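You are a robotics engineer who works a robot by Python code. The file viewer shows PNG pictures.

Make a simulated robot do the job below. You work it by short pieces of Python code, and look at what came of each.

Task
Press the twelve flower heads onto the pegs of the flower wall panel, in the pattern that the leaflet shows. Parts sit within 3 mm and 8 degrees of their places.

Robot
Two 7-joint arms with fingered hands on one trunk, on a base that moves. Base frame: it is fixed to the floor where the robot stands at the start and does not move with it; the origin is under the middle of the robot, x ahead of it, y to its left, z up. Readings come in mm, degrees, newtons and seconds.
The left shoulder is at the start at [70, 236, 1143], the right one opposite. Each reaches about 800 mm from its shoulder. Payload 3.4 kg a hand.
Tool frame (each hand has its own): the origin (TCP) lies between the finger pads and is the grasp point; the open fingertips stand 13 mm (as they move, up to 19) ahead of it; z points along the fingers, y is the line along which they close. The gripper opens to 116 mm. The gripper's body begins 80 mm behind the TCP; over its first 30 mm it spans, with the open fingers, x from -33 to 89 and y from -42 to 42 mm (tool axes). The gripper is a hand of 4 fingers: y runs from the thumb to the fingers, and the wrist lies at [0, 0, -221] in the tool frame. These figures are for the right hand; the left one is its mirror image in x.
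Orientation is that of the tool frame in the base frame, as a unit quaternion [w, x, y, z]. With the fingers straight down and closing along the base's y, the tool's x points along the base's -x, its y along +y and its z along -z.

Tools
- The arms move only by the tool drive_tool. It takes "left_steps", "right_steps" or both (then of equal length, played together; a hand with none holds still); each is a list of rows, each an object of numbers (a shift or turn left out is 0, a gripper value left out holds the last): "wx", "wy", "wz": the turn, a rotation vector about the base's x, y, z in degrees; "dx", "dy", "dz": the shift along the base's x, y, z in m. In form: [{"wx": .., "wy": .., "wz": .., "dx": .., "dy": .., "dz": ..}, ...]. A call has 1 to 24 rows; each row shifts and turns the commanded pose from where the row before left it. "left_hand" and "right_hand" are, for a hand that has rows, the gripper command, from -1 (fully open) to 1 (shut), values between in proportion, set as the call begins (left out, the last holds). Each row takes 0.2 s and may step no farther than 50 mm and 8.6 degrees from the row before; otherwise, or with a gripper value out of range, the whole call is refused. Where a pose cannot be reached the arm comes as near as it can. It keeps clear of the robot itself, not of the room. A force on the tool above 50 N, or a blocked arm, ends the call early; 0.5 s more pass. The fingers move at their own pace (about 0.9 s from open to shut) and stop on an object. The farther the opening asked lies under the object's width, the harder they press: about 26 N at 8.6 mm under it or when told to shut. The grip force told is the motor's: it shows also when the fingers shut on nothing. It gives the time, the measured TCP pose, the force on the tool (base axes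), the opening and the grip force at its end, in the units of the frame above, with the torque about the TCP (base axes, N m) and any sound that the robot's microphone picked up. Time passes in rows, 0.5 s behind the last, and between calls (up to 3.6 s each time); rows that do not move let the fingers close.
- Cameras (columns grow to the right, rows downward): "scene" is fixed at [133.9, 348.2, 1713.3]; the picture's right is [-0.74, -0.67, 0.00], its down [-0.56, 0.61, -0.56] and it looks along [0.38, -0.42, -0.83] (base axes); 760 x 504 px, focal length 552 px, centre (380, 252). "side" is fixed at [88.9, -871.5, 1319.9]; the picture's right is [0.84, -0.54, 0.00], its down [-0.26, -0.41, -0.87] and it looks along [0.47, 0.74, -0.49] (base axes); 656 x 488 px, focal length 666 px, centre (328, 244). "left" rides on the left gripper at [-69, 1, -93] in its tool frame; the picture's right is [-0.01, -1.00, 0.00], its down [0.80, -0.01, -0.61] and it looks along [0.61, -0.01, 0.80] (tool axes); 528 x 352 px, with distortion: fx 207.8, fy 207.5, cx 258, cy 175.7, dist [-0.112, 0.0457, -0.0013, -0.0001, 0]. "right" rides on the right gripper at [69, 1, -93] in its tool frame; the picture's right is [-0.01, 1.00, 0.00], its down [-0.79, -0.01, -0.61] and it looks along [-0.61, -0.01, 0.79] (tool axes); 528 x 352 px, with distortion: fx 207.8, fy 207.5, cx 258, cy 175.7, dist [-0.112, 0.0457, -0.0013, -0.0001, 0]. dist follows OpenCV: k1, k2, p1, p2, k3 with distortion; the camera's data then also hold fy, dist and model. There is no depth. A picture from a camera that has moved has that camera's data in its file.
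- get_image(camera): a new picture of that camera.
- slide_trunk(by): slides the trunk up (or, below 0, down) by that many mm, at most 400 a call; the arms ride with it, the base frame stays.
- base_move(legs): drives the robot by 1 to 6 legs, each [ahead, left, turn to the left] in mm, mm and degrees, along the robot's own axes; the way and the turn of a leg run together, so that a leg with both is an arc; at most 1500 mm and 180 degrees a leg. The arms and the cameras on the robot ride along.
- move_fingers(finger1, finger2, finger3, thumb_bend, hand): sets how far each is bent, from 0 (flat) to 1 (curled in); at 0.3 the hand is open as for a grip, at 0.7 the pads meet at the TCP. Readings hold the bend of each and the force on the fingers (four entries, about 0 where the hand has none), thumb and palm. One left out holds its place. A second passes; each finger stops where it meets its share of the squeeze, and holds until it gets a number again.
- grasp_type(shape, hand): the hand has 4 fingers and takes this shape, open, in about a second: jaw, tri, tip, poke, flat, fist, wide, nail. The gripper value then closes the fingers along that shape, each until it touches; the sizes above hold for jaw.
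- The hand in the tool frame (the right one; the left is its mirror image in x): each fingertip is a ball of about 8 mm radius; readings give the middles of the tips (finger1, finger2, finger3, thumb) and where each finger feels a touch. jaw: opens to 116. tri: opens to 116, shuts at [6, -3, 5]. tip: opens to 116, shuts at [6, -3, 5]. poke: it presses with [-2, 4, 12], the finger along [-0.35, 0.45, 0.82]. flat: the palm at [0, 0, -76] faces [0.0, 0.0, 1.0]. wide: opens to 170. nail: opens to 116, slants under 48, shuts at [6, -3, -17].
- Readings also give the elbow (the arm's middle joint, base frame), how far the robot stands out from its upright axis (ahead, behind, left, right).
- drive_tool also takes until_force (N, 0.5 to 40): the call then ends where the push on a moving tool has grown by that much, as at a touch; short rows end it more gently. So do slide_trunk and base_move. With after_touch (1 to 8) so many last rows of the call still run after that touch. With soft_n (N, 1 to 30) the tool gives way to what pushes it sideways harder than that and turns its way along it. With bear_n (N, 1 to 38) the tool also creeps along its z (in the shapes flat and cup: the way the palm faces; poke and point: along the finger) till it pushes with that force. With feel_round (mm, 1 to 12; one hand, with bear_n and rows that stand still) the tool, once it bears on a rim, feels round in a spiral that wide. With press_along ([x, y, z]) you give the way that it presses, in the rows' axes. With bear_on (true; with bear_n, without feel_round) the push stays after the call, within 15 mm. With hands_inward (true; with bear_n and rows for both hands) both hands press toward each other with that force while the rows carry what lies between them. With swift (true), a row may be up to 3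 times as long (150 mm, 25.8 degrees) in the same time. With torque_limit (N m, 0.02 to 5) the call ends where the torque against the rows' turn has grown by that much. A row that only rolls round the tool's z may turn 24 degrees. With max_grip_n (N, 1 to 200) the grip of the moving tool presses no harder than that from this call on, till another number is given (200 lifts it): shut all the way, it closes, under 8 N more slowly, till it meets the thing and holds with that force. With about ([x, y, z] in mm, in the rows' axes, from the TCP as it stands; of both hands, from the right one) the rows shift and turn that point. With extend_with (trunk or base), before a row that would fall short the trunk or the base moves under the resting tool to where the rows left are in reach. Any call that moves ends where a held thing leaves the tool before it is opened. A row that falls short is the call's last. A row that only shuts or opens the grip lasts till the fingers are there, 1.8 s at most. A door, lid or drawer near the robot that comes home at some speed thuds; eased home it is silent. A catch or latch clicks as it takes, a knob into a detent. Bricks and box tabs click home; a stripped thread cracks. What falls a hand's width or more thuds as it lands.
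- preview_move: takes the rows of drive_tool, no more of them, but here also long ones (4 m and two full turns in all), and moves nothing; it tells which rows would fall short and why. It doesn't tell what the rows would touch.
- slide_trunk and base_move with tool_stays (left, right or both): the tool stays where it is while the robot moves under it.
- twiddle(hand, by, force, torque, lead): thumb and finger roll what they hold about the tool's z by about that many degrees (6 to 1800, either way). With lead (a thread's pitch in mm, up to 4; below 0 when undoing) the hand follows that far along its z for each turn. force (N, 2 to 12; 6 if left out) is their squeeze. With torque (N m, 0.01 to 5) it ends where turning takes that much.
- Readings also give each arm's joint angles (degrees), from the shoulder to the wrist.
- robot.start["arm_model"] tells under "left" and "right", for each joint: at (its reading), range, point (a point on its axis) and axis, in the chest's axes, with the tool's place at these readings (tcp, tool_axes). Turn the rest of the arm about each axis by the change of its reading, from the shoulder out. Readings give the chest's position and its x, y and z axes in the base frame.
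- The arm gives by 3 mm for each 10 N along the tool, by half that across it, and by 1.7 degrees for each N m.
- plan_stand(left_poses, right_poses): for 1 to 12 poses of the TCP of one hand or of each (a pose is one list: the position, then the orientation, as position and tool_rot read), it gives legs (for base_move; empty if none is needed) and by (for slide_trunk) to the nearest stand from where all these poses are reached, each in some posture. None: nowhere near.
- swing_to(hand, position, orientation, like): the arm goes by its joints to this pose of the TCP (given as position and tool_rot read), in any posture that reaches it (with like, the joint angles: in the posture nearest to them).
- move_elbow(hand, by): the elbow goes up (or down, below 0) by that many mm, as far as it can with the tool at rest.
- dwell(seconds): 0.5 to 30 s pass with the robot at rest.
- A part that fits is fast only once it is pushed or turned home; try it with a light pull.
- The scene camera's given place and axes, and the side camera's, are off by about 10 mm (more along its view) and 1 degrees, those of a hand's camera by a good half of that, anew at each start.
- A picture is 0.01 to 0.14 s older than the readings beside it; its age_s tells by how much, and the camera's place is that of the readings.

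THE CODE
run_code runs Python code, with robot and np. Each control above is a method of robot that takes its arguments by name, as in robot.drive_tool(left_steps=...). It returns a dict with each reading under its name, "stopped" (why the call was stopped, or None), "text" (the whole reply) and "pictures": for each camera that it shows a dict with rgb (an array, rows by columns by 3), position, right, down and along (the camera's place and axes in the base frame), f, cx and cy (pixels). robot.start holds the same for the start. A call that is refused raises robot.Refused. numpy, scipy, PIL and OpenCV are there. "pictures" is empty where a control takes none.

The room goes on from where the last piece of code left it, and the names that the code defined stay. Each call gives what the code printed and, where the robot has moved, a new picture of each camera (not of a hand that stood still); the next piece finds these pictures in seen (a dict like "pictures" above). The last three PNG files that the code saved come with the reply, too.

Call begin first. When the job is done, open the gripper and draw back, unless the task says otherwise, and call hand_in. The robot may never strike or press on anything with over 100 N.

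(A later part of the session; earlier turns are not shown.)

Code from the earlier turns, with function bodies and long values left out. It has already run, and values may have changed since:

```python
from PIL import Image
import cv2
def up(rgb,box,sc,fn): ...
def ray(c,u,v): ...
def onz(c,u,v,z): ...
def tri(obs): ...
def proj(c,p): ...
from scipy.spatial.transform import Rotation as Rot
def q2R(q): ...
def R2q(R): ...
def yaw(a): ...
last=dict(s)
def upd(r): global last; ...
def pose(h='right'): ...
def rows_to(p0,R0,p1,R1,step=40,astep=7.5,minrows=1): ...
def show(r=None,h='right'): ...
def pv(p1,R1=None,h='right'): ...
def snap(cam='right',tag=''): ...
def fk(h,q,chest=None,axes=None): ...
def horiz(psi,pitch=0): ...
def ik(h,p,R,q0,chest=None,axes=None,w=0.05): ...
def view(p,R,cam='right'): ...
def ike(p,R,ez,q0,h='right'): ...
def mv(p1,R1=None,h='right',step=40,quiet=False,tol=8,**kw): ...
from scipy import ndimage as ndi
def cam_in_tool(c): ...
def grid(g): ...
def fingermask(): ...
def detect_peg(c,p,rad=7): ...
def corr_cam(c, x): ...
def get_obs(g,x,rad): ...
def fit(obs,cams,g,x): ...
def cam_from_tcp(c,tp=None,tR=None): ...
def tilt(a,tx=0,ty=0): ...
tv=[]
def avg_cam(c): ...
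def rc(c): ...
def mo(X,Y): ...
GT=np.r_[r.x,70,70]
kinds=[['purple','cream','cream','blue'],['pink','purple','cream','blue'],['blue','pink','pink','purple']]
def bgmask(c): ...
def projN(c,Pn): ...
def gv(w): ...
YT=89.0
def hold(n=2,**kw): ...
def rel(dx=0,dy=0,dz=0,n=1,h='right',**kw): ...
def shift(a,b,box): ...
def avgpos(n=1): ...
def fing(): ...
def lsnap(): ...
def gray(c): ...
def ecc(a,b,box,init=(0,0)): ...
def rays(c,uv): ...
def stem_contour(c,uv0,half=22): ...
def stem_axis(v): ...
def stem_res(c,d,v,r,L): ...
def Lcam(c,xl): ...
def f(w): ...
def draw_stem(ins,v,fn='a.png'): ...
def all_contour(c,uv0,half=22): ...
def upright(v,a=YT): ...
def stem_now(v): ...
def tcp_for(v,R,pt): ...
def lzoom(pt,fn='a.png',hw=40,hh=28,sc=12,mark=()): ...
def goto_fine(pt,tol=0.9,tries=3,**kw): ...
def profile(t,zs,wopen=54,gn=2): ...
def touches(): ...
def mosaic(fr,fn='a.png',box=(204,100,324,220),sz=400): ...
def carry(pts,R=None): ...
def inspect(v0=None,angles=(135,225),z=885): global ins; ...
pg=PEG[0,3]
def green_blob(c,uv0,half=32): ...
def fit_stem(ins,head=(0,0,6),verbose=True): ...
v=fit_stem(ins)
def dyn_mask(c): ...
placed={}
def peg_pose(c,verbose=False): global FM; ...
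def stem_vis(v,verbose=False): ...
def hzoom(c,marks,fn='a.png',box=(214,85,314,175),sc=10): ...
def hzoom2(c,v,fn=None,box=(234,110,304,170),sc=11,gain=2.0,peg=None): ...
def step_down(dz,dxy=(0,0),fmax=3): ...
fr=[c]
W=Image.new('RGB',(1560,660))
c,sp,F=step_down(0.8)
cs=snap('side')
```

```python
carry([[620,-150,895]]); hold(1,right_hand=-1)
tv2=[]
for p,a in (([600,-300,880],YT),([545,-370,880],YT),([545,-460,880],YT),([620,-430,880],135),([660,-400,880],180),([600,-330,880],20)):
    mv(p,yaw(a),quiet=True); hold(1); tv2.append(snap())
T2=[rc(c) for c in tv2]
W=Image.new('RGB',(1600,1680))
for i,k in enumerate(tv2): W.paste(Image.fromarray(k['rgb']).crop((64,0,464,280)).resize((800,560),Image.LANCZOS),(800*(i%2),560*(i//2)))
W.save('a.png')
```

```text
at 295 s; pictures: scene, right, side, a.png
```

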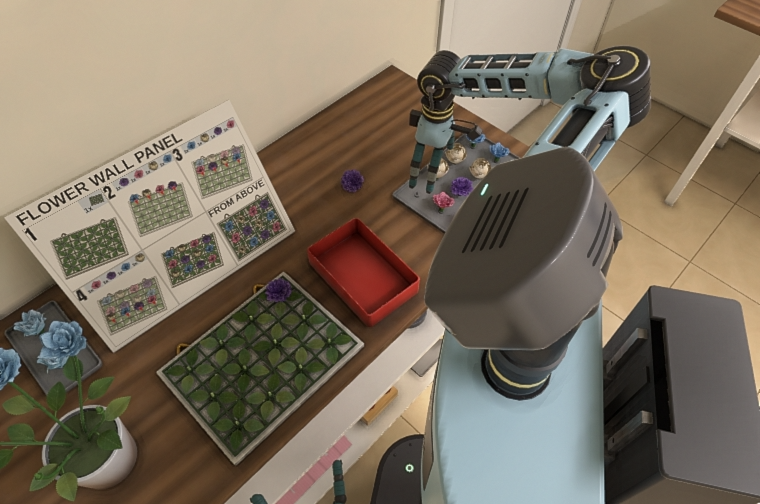

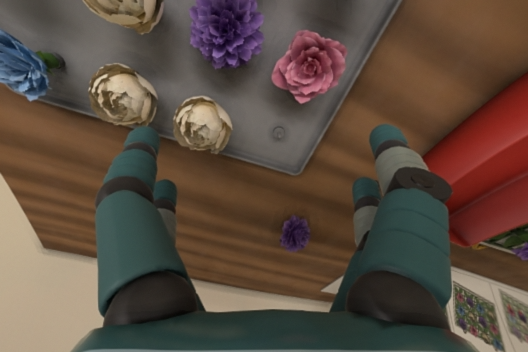

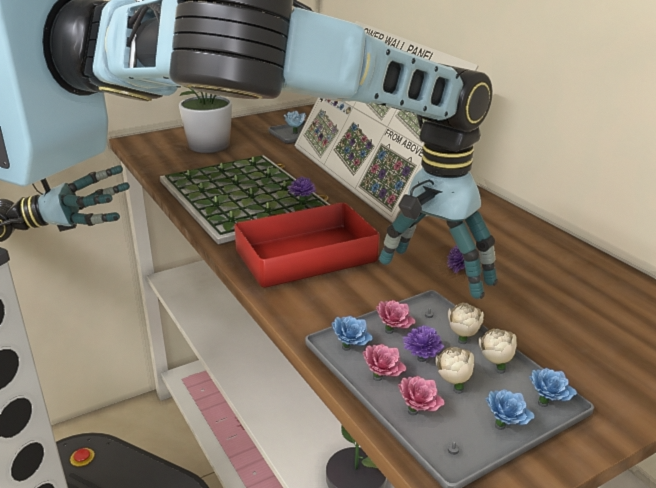

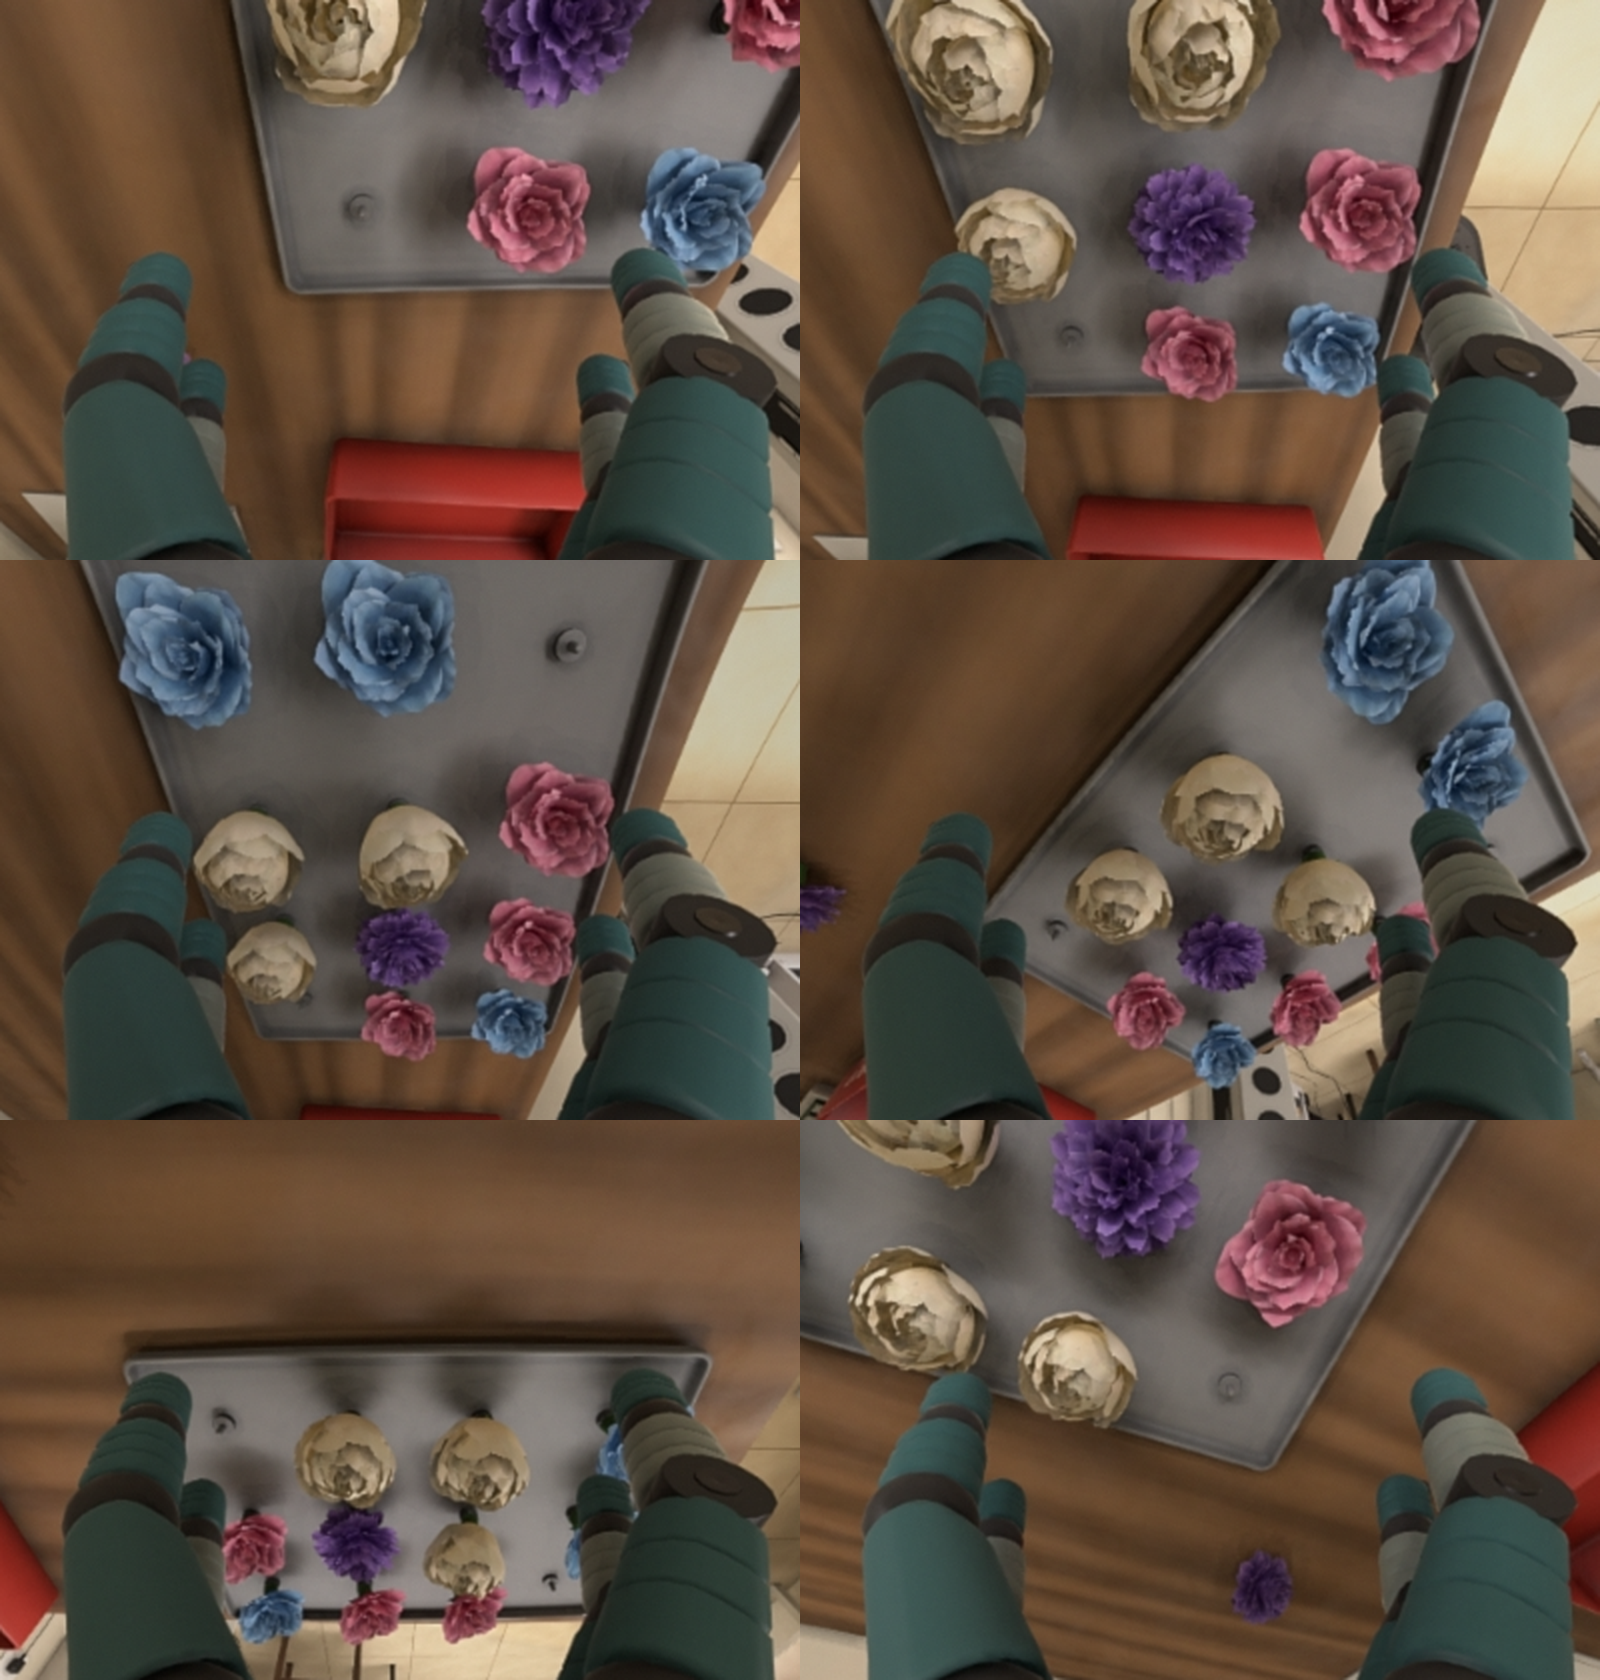

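```python
def mo2(X,Y): return (T2[int(X//800)+2*int(Y//560)],64+(X%800)/2-0.25,(Y%560)/2-0.25)
p00=tri([mo2(*a) for a in [(361,207),(1072,335),(1229,1386),(224,1420),(1056,927)]]); p23=tri([mo2(*a) for a in [(570,644),(550,1580)]]); print(p00,p23)
a=p00[0]; b=onz(*mo2(570,644),a[2]); print(b,np.linalg.norm(a-b),np.hypot(140,210))
ang=np.degrees(np.arctan2(*(a-b)[1::-1])-np.arctan2(210,140)); m=(a+b)/2
TRAY=grid([m[0],m[1],a[2],ang,70,70]); print(m,ang)
cen={(1,0):[(531,214),(1193,358),(1292,1251),(401,1028)],(2,0):[(706,217),(1334,352),(513,1028)],(2,1):[(1364,217),(533,946)],(2,2):[(561,824),(1409,1)],
(0,3):[(186,657),(1377,643)],(1,3):[(388,641),(1484,775)],(0,1):[(1007,268),(1076,1388),(1112,918),(345,1478)],(0,2):[(966,88),(241,884),(908,1326),(1215,838)],(1,2):[(1194,62),(410,886)],(1,1):[(1196,232),(1127,1180),(402,950)]}
def colmask(c,kind):
    rgb=cv2.GaussianBlur(c['rgb'],(3,3),0.7).astype(float)+1; R,G,B=rgb[...,0],rgb[...,1],rgb[...,2]
    if kind=='pink': m=(R>G*1.35)&(B>G*0.98)&(R>B*1.15)&(R<G*3.6)
    if kind=='blue': m=(B>R*1.25)&(B>G*1.1)&(G>R)
    if kind=='purple': m=(B>G*1.35)&(R>G*1.1)&(B>R*1.0)
    if kind=='cream': m=(R>B*1.25)&(R<G*1.3)&(G>B*1.15)&(R>G*1.02)
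    return ndi.binary_fill_holes(ndi.binary_opening(ndi.binary_closing(m,iterations=1),iterations=1))
def blob_ray(c,kind,guess):
    m=colmask(c,kind); u,v=proj(c,guess)
    if not(0<u<527 and 0<v<351): return None
    lab,n=ndi.label(m); l=lab[int(v),int(u)]
    if l==0: return None
    b=lab==l; yy,xx=np.nonzero(b)
    if yy.min()<1 or xx.min()<1 or xx.max()>526: return None
    if (ndi.binary_dilation(b,iterations=2)&dyn_mask(c)).sum()>25 and kind!='blue': return None
    d=rays(c,np.c_[xx,yy]); w=(d@c['along'])**3
    r2=1/(d@c['along'])**2-1; w=w/((1-0.112*r2+0.0457*r2*r2)*(1-0.336*r2+0.2285*r2*r2))
    om=w.sum()/c['f']/c['fy']; dist=np.linalg.norm(guess-c['position']); req=np.sqrt(om/np.pi)*dist
    dm=(d*w[:,None]).sum(0); dm/=np.linalg.norm(dm)
    return c['position'],dm,req
def head_centre(cams,kind,guess,verbose=True):
    A=np.zeros((3,3));b=np.zeros(3);L=[]
    for c in cams:
        r=blob_ray(c,kind,guess)
        if r is None or not 18.5<r[2]<26: continue
        M=np.eye(3)-np.outer(r[1],r[1]); A+=M; b+=M@r[0]; L.append((r[0],M,r[2]))
    A[2,2]+=0.3; b[2]+=0.3*guess[2]
    if not L: return None
    p=np.linalg.solve(A,b)
    if verbose: print('    blob',p,[(round(float(np.linalg.norm(M@(p-o))),1),round(float(r),1)) for o,M,r in L])
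    return p
AX={};HC={}
for k,l in cen.items():
    p,e=tri([mo2(*a) for a in l]); d=p-TRAY[k]; kind=kinds[k[0]][k[1]]
    print(k,kind,d,e,'tilt',np.degrees(np.arctan(d[:2]/d[2])))
    hh={'pink':27,'blue':27,'purple':25,'cream':34}[kind]
    q=head_centre(T2,kind,TRAY[k]+d/np.linalg.norm(d)*hh)
    if q is not None: print('      ',q-TRAY[k],'tilt',np.degrees(np.arctan((q-TRAY[k])[:2]/(q-TRAY[k])[2])))
    AX[k]=d/np.linalg.norm(d); HC[k]=q
```

```text
(array([ 616.5, -307.2,  783.8]), [0.4, 0.1, 0.2, 0.4, 0.7]) (array([ 478.3, -514.4,  785.1]), [0.6, 0.6])
[ 478.2 -514.8  783.8] 249.46015552173623 252.38858928247924
[ 547.4 -411.   783.8] 0.02039604384806799
(1, 0) pink [ 0.5 -7.9 31.1] [0.5, 0.4, 1.5, 0.9] tilt [  0.9 -14.3]
    blob [ 549.2 -315.1  812.4] [(0.5, 23.8), (0.5, 23.5), (1.1, 22.1), (0.3, 21.9), (2.2, 19.6), (1.4, 23.9)]
       [ 1.8 -9.1 28.6] tilt [  3.6 -17.6]
(2, 0) blue [ 1.8 -8.7 32.8] [1.0, 1.4, 0.5] tilt [  3.1 -14.8]
    blob [ 479.9 -314.3  811.4] [(0.3, 21.5), (0.2, 22.5), (0.3, 20.8), (0.7, 19.6)]
       [ 2.5 -8.3 27.6] tilt [  5.2 -16.7]
(2, 1) pink [ 1.9 -6.6 31.9] [0.1, 0.1] tilt [  3.4 -11.8]
    blob [ 480.1 -383.1  811.9] [(0.3, 23.9), (0.3, 23.3), (0.4, 20.5), (1.3, 18.9)]
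       [ 2.7 -7.  28.1] tilt [  5.5 -14.1]
(2, 2) pink [ 0.4 -3.8 28. ] [0.3, 0.3] tilt [ 0.8 -7.7]
    blob [ 480.5 -451.1  810.5] [(0.0, 23.9)]
       [ 3.1 -5.  26.8] tilt [  6.6 -10.7]
(0, 3) blue [ 1.1 -1.1 30.2] [0.9, 0.9] tilt [ 2.  -2.1]
    blob [ 617.6 -517.7  812.1] [(0.8, 22.1), (0.8, 21.2)]
       [ 0.1 -1.7 28.4] tilt [ 0.3 -3.5]
(1, 3) blue [ 2.7 -4.8 35.3] [1.5, 1.5] tilt [ 4.3 -7.7]
    blob [ 550.3 -520.3  810.8] [(1.7, 23.0), (1.7, 19.0)]
       [ 2.9 -4.3 27. ] tilt [ 6.1 -9.1]
(0, 1) cream [-1.6  0.9 50.2] [0.9, 1.4, 0.6, 2.4] tilt [-1.8  1. ]
    blob [ 617.3 -372.3  819. ] [(4.2, 19.3), (4.2, 23.3)]
       [-0.1  3.7 35.2] tilt [-0.2  5.9]
(0, 2) cream [-5.4 11.2 50.2] [1.8, 2.2, 2.1, 1.8] tilt [-6.2 12.5]
    blob [ 614.7 -437.1  817.2] [(1.4, 22.5), (1.1, 24.3), (0.5, 23.6)]
       [-2.7  8.9 33.4] tilt [-4.7 14.9]
(1, 2) cream [-3.5  9.9 52.8] [0.4, 0.4] tilt [-3.8 10.6]
    blob [ 544.  -437.7  817.7] [(3.0, 21.7), (0.8, 22.9), (1.7, 22.6), (1.3, 21.3)]
       [-3.4  8.3 34. ] tilt [-5.8 13.8]
(1, 1) purple [-1.4  0.5 25.6] [0.9, 0.4, 1.3] tilt [-3.2  1.1]
    blob [ 547.3 -376.5  808.1] [(1.2, 23.6), (0.5, 22.1), (0.6, 21.8), (1.3, 21.2), (1.4, 22.8)]
       [-0.  -0.5 24.3] tilt [-0.1 -1.3]
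at 295 s; pictures: none, as the robot has not moved
```

```python
TRAY=grid([m[0],m[1],783.8,0.0,69.3,69.3])
def approach(k,zg,wopen=56,yw=YT):
    t=TRAY[k]; hc=HC[k]
    mv([hc[0],hc[1],875],yaw(yw),quiet=True,right_hand=gv(wopen),max_grip_n=3); hold(1)
    goto_fine([hc[0],hc[1],850],tol=1.2,tries=2)
    c,p=avgpos(); rel(hc[0]-p[0],hc[1]-p[1],zg-p[2],n=4,until_force=2.5)
    if last['stopped']: show(); raise RuntimeError('touch on the way down')
    return avgpos()
def centre_and_grip(k,zg,wmid=46,gn=3):
    t=TRAY[k]; fr=[snap()]
    c,p=avgpos(); d=np.array([t[0],t[1],zg])-p
    hold(1,right_hand=gv(wmid)); rel(*d,n=3); fr.append(snap()); c,p=avgpos(); print('at',p-t,'F',last['right_force'],last['right_finger forces'])
    hold(1,right_hand=1,max_grip_n=gn); hold(1); fing(); touches(); fr.append(snap())
    return fr
k=(1,0)
approach(k,821)
fr=centre_and_grip(k,821); mosaic(fr,sz=500)
cs=snap('side'); up(cs['rgb'],(335,250,465,360),8,'b.png')
```

```text
at [ 0.   0.2 38.4] F [0.3, 0.7, -1.0] [0.0, 0.1, 0.1, 0.0, 0.0, 0.1]
w 26.7 g 3.4 ff [0.3, 0.7, 0.4, 0.0, 0.8, 0.0] tips [[18.0, 26.6, 4.9], [-19.2, 8.0, 4.5], [-17.8, -15.0, 4.6], [19.2, -27.8, 5.0]] F [-1.0, 0.8, 0.6] T [0.01, 0.01, 0.01]
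     touch-tip [None, [6.7, 0.6, -3.8], [4.6, 4.3, 2.9], [-4.0, 4.9, 4.1]]
at 306 s; pictures: scene, right, side, a.png, b.png
```

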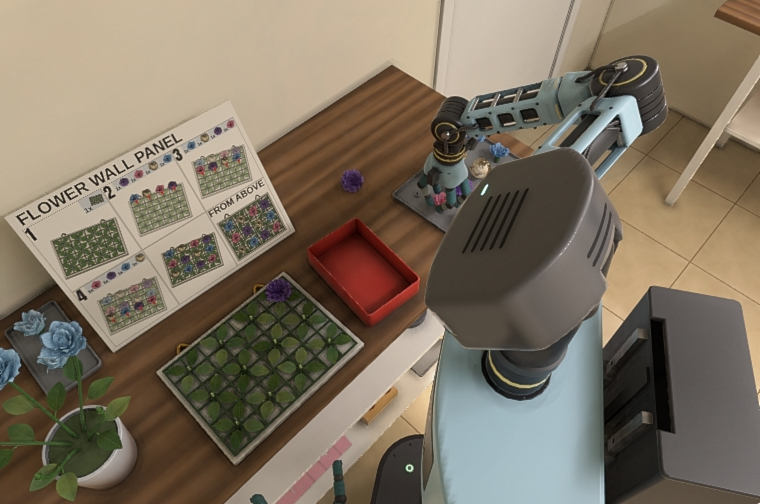

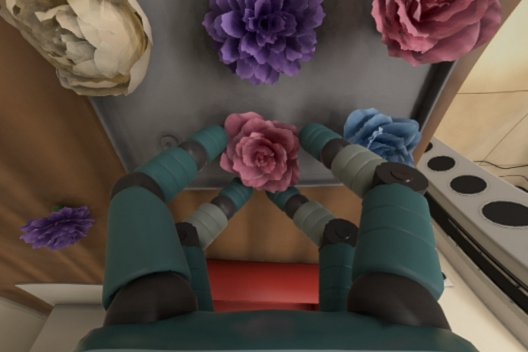

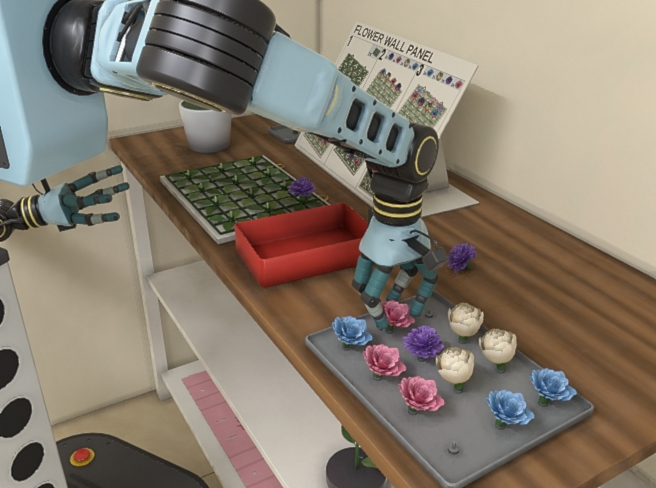

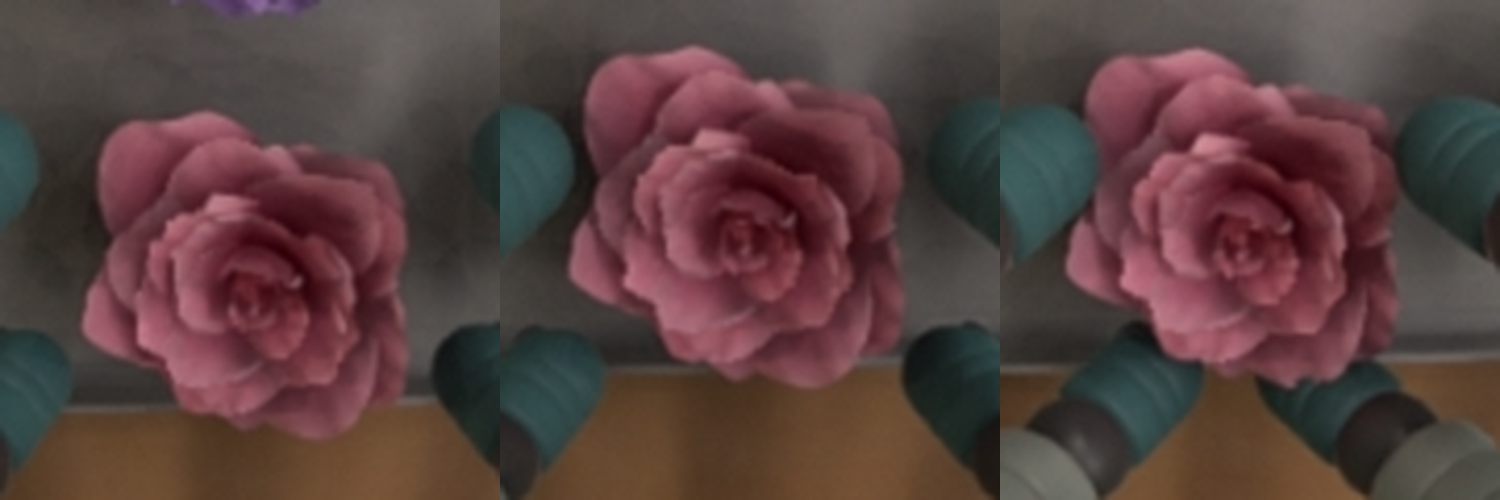

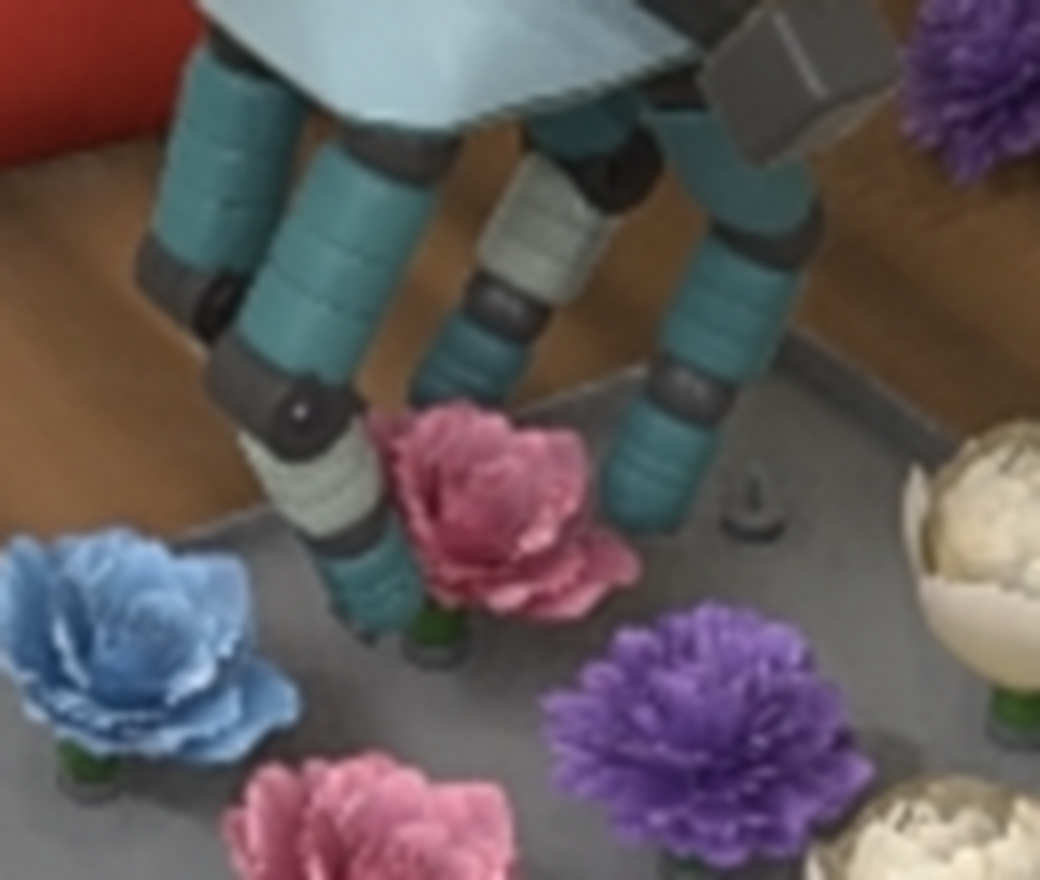

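```python
hold(3,right_hand=gv(56)); 
def along_R(axis_up,yw=YT):
    w=np.cross([0,0,1.],axis_up); n=np.linalg.norm(w)
    return (Rot.from_rotvec(w/n*np.arcsin(n)) if n>1e-6 else Rot.identity())*yaw(yw)
def faxis(k):
    a=HC[k]-TRAY[k]; a=a/np.linalg.norm(a); a=a+AX[k]; return a/np.linalg.norm(a)
a=faxis(k); Rg=along_R(a); print(a*100)
pt=TRAY[k]+a*(32+4.5)
mv(pt,Rg,step=3); p=goto_fine(pt); print(p-pt)
fr=[snap()]
hold(1,right_hand=1,max_grip_n=3); hold(2); fing(); touches(); fr.append(snap())
mosaic(fr,sz=500)
cs=snap('side'); up(cs['rgb'],(335,250,465,360),8,'b.png')
```

```text
[  3.7 -25.9  96.5]
right t 309.1 p [ 549.5 -317.5  817.4] rot [ 13.7 -10.1  88.4] F [0.1, 0.7, 1.0] T [0.0, 0.0, 0.01] w 56.2 g 0.1 stop None
[-0.9  0.7  0.5]
w 32.9 g 2.9 ff [2.6, 2.8, 2.2, 0.1, 3.7, 0.0] tips [[19.8, 23.7, 4.4], [-19.3, 24.6, 6.1], [-18.9, -21.7, 4.9], [19.5, -24.5, 4.0]] F [-0.8, -0.2, -0.3] T [-0.05, 0.03, 0.01]
     touch-tip [[-5.4, -4.0, -1.8], [2.1, -4.5, -5.1], [5.6, 5.1, 0.9], [-3.3, 4.6, 1.5]]
at 312 s; pictures: scene, right, side, a.png, b.png
```

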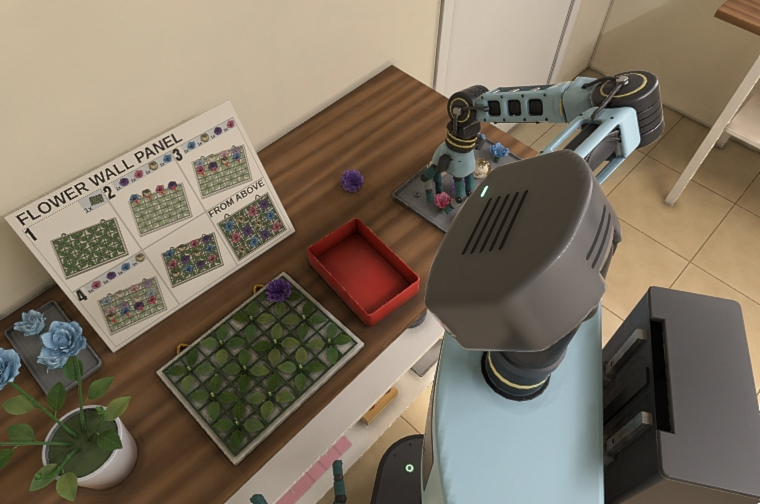

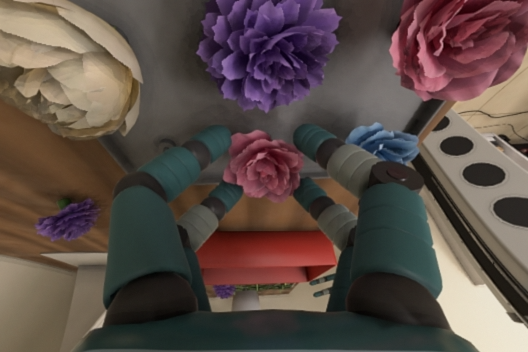

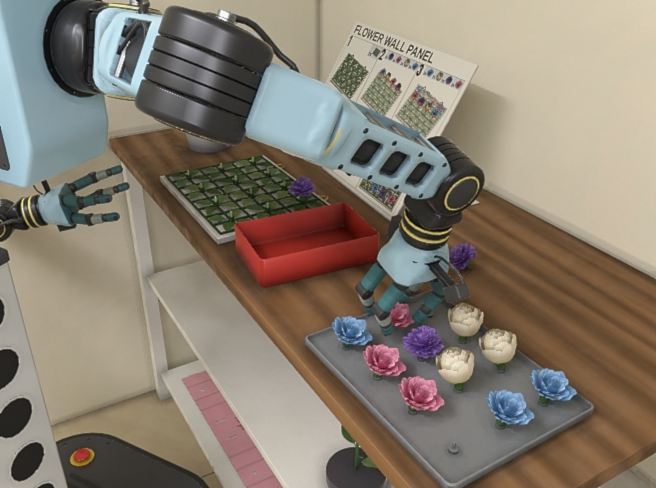

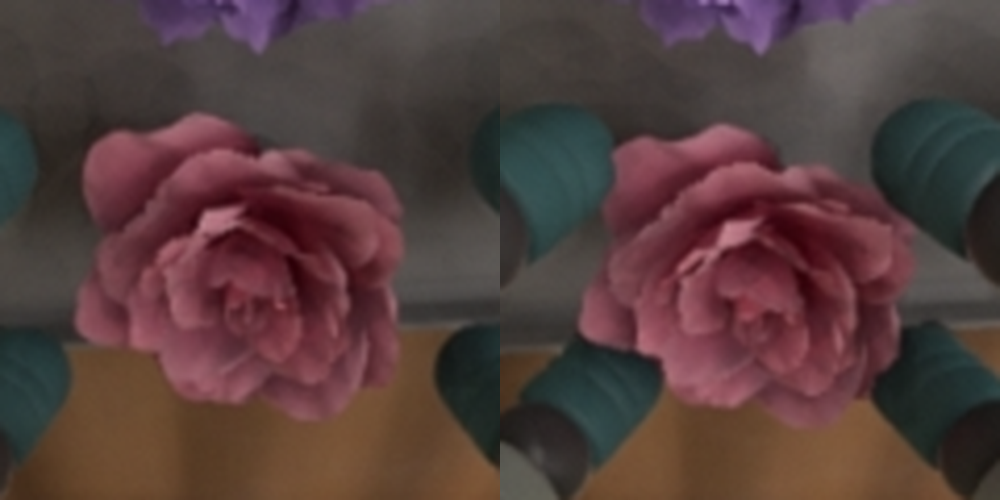

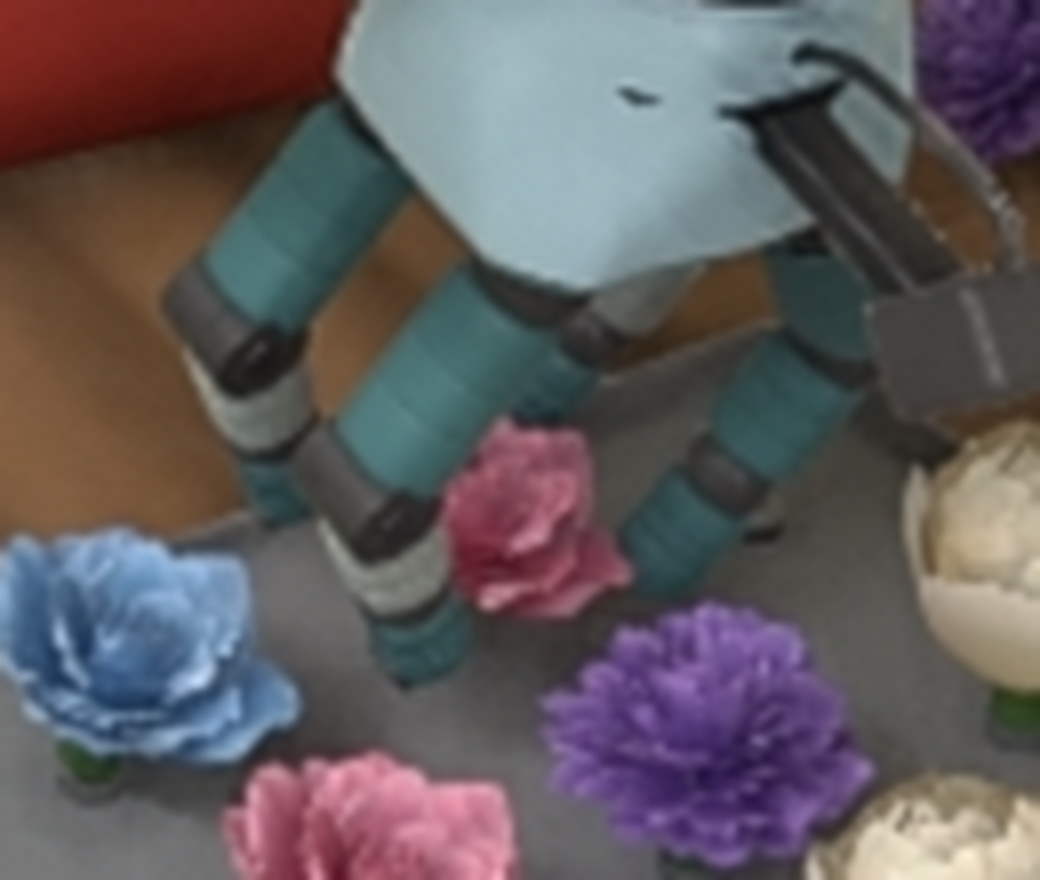

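```python
hold(3,right_hand=gv(50))
Rg2=Rg*Rot.from_euler('x',-4,degrees=True)
pt=TRAY[k]+a*(36.5+4.5)
mv(pt,Rg2,step=3); p=goto_fine(pt); print(p-pt)
fr=[snap()]
hold(1,right_hand=1,max_grip_n=3); hold(2); fing(); touches(); fr.append(snap())
mosaic(fr,sz=500)
cs=snap('side'); up(cs['rgb'],(335,250,465,360),8,'b.png')
```

```text
right t 314.0 p [ 551.4 -317.8  822.6] rot [16.7 -7.1 88.8] F [-0.2, 0.1, -0.8] T [-0.03, 0.02, -0.03] w 50.0 g 0.0 stop None
[ 0.3 -0.2 -0.3]
w 27.0 g 3.8 ff [4.2, 1.4, 3.8, 0.0, 2.6, 0.0] tips [[18.3, 11.7, 5.8], [-19.3, 22.9, 4.5], [-18.6, -24.6, 5.2], [19.1, -24.5, 5.5]] F [-0.1, -1.4, 0.8] T [-0.02, -0.02, 0.01]
     touch-tip [[-5.9, -1.2, 2.6], [0.3, -6.3, 2.5], [3.8, 6.0, 1.1], [-2.0, 4.8, 3.1]]
at 317 s; pictures: scene, right, side, a.png, b.png
```

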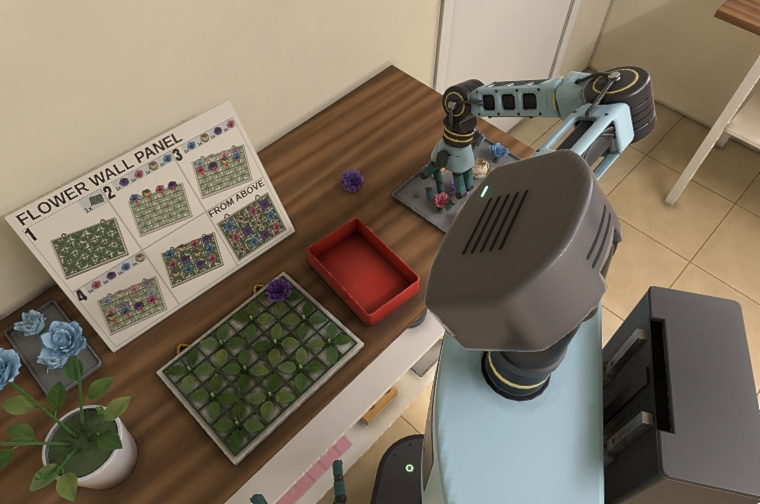

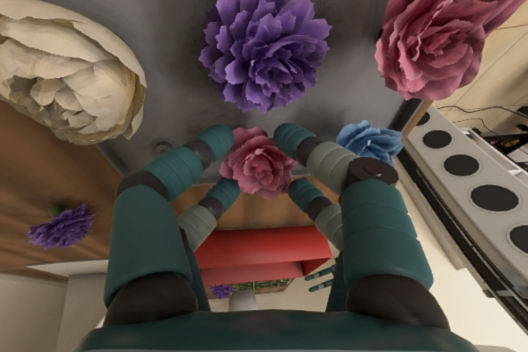

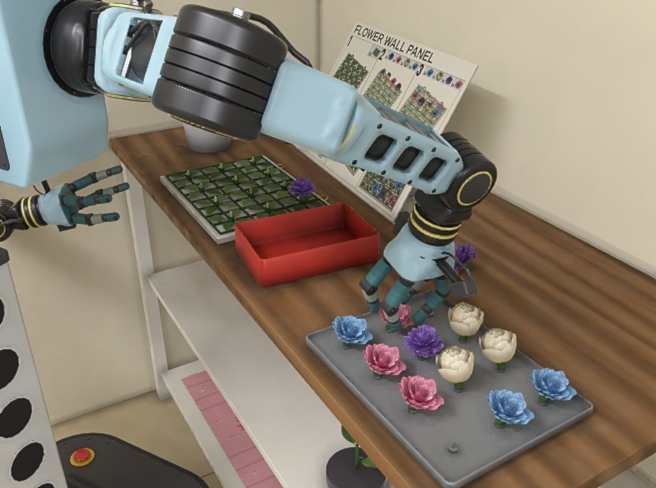

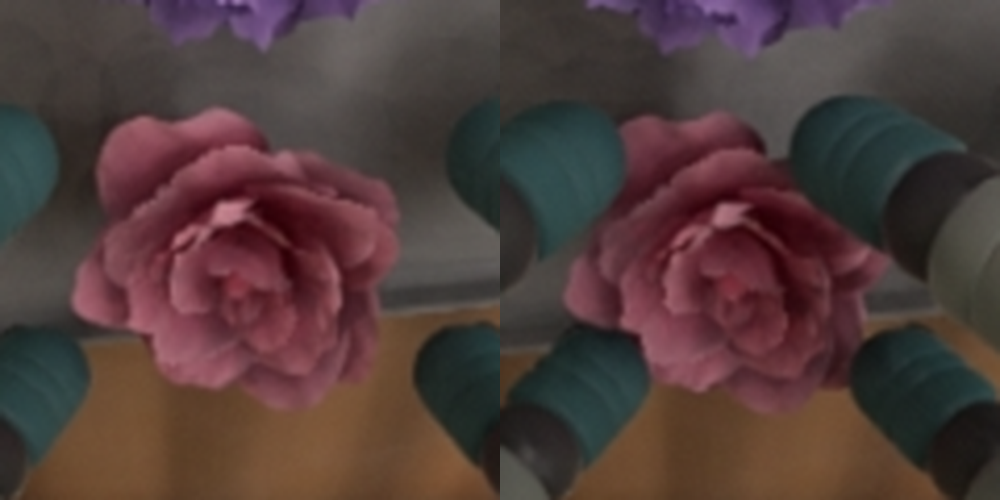

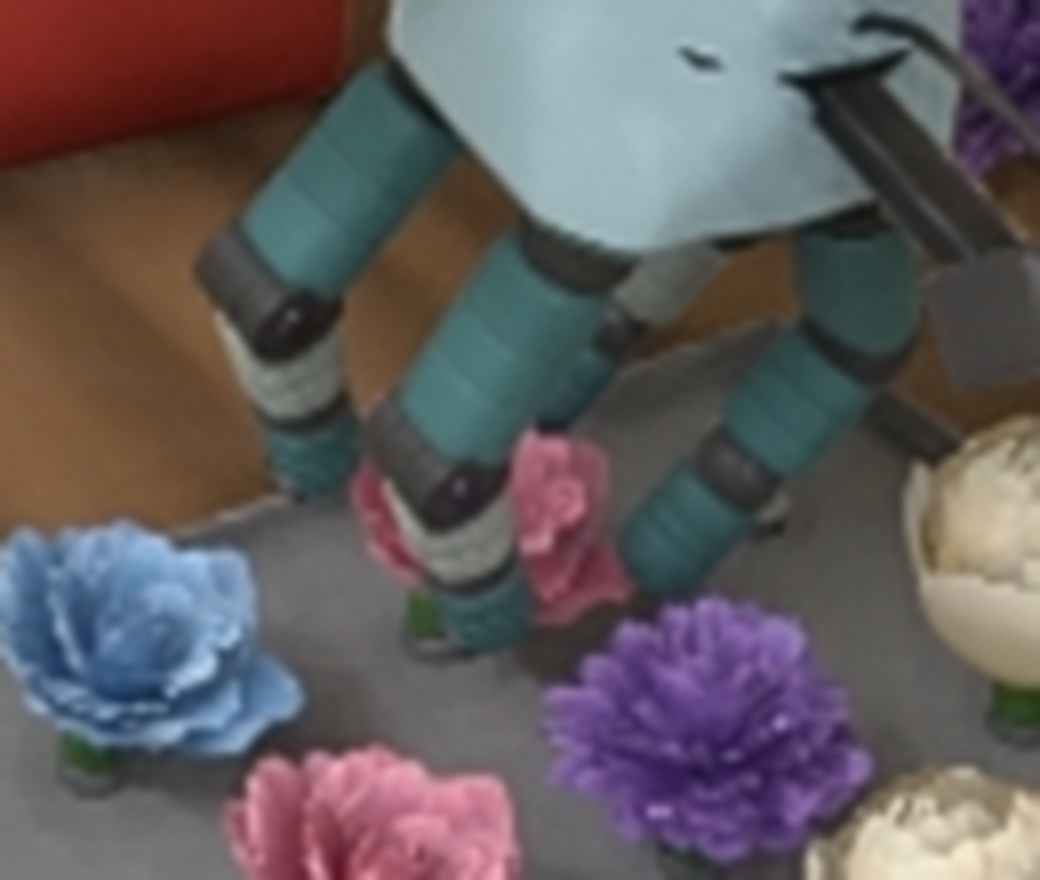

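```python
hold(3,right_hand=gv(52))
Rg2=Rg*Rot.from_euler('xy',[-2,-3],degrees=True)
pt=TRAY[k]+a*(33.5+4.5)
mv(pt,Rg2,step=3); p=goto_fine(pt); print(p-pt)
fr=[snap()]
hold(1,right_hand=1,max_grip_n=2.5); hold(1); fing(); touches(); fr.append(snap())
mosaic(fr,sz=500)
cs=snap('side'); up(cs['rgb'],(335,250,465,360),8,'b.png')
```

```text
right t 319.3 p [ 546.8 -317.9  820.3] rot [ 17.1 -10.5  88.5] F [-0.7, 0.6, 0.7] T [0.03, 0.03, 0.03] w 52.6 g 0.1 stop None
[-0.1  0.2  0.7]
w 21.1 g 2.3 ff [1.6, 0.8, 1.9, 0.0, 0.7, 0.1] tips [[18.6, 12.5, 4.2], [-19.0, 22.2, 4.5], [-18.5, -24.2, 4.3], [18.1, -15.7, 5.0]] F [-0.3, 0.7, 0.7] T [0.03, 0.04, 0.0]
     touch-tip [[-5.9, -3.8, 0.9], [3.4, -2.5, 5.4], [3.1, 5.9, 2.6], [-6.1, 2.7, -5.6]]
at 322 s; pictures: scene, right, side, a.png, b.png
```

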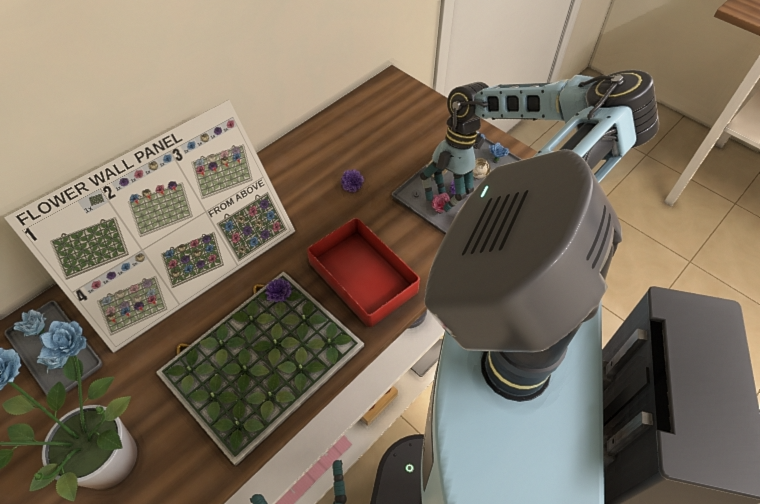

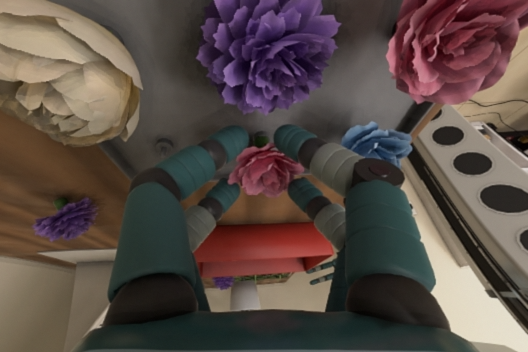

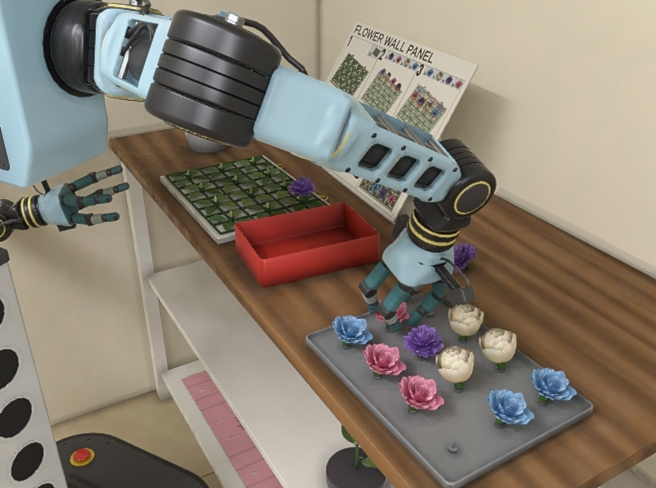

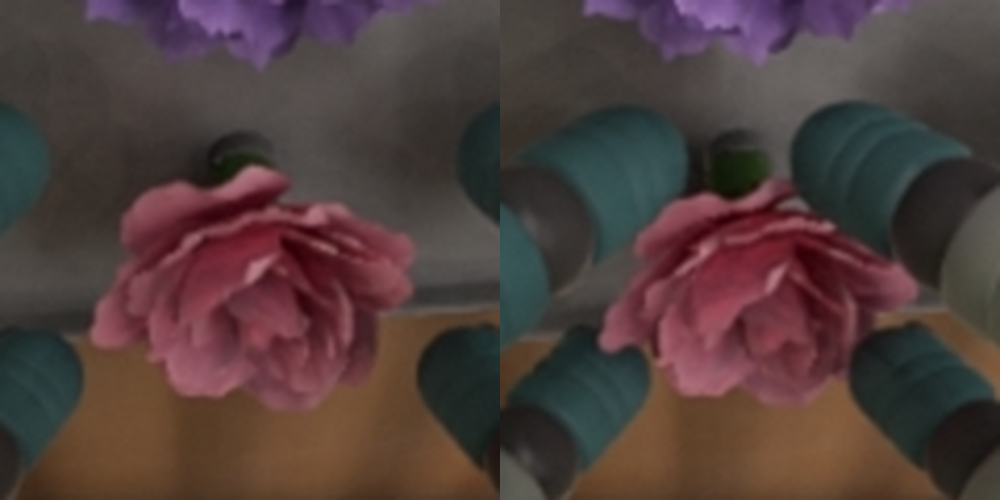

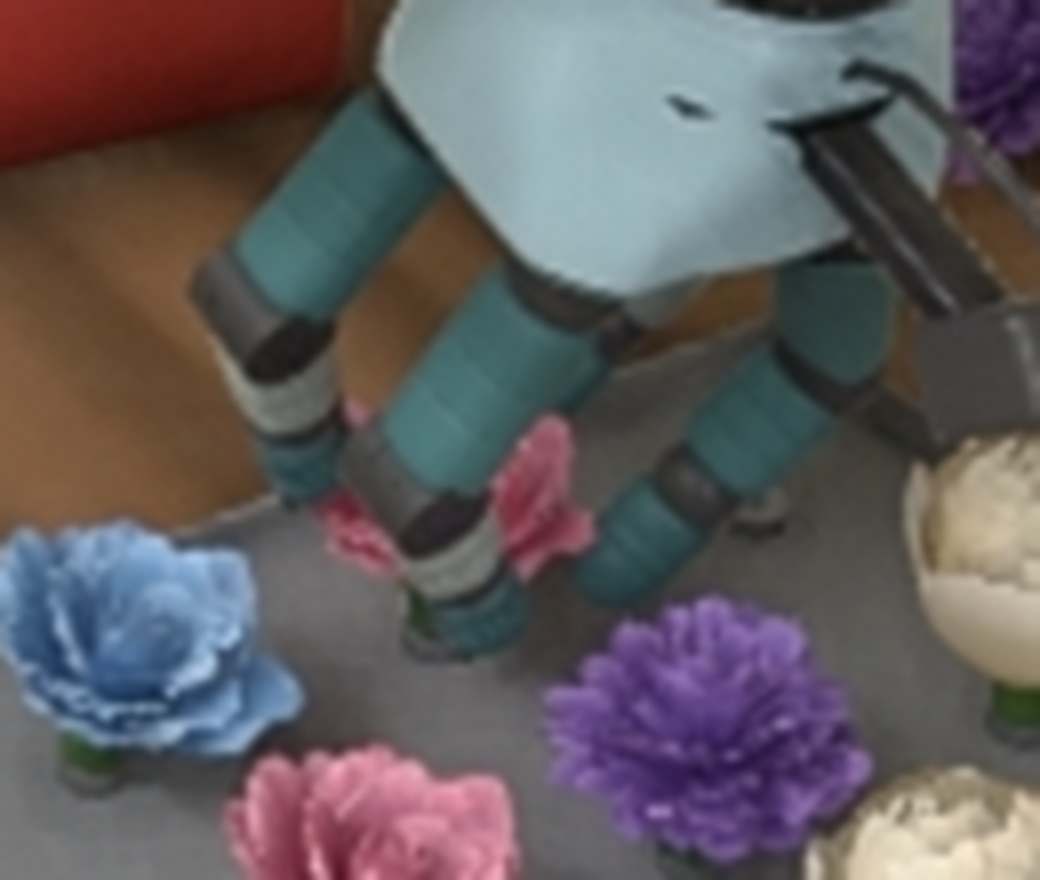

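```python
hold(2,right_hand=gv(36)); hold(3,right_hand=gv(58))
p0,R0=pose(); mv(p0+[0,0,35],R0,step=10,quiet=True)
HH={'pink':28.8,'blue':28.8,'purple':24.5,'cream':35.0}
def lean_from(c,k,guess=None):
    kind=kinds[k[0]][k[1]]; t=TRAY[k]; h=HH[kind]; cc=rc(c)
    r=blob_ray(cc,kind,t+[0,0,h] if guess is None else guess)
    if r is None: return None
    o,d,req=r; q=o-t; bq=d@q; disc=bq*bq-(q@q-h*h)
    if disc<0: return None
    p=o+d*(-bq-np.sqrt(disc)); return (p-t)/h,req
def measure_lean(k,yaws=(YT,),z=868,verbose=True):
    t=TRAY[k]; out=[]; fr=[]
    for yw in yaws:
        mv([t[0],t[1],z],yaw(yw),quiet=True); hold(1); c=snap(); fr.append(c)
        r=lean_from(c,k)
        if r is not None:
            out.append(r[0]); 
            if verbose: print('  lean',np.degrees(np.arctan(r[0][:2]/r[0][2])),'req',round(r[1],1))
    return out,fr
out,fr=measure_lean(k,(YT,YT+70,YT))
mosaic(fr,box=(204,60,324,180),sz=500)
print('check on upright start views')
TR_now=TRAY; TRAY=grid(GT)
for kk,cs_ in (((1,0),(0,5,6)),((2,0),(0,6)),((1,3),(1,)),((0,3),(1,2)),((1,2),(0,1)),((0,1),(0,2)),((1,1),(0,1,2))):
    for i in cs_:
        r=lean_from(tv[i],kk)
        if r is not None: print(kk,kinds[kk[0]][kk[1]],i,np.degrees(np.arctan(r[0][:2]/r[0][2])),round(r[1],1))
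TRAY=TR_now
```

```text
lean [ 3.5 -2.5] req 23.3
  lean [ 3.7 -1.1] req 22.8
  lean [ 3.9 -3.5] req 23.3
check on upright start views
(1, 0) pink 0 [ 2.6 -5.1] 22.2
(1, 0) pink 5 [ 1.6 -6.8] 22.7
(1, 0) pink 6 [ 2.7 -5.5] 23.7
(2, 0) blue 0 [ 3.3 -4.5] 20.6
(2, 0) blue 6 [ 4.2 -5.1] 22.2
(1, 3) blue 1 [-0.5  0.5] 22.9
(0, 3) blue 1 [-3.   0.1] 22.3
(0, 3) blue 2 [-3.4  1.5] 21.4
(1, 2) cream 0 [0.6 4.4] 24.6
(1, 2) cream 1 [2.3 0.8] 23.6
(0, 1) cream 0 [0.7 1.7] 23.8
(0, 1) cream 2 [10.3 -5. ] 26.5
(1, 1) purple 0 [-0.6 -1.8] 23.4
(1, 1) purple 1 [ 0.9 -0.3] 21.4
(1, 1) purple 2 [ 0.7 -3.2] 21.7
at 333 s; pictures: scene, right, side, a.png
```

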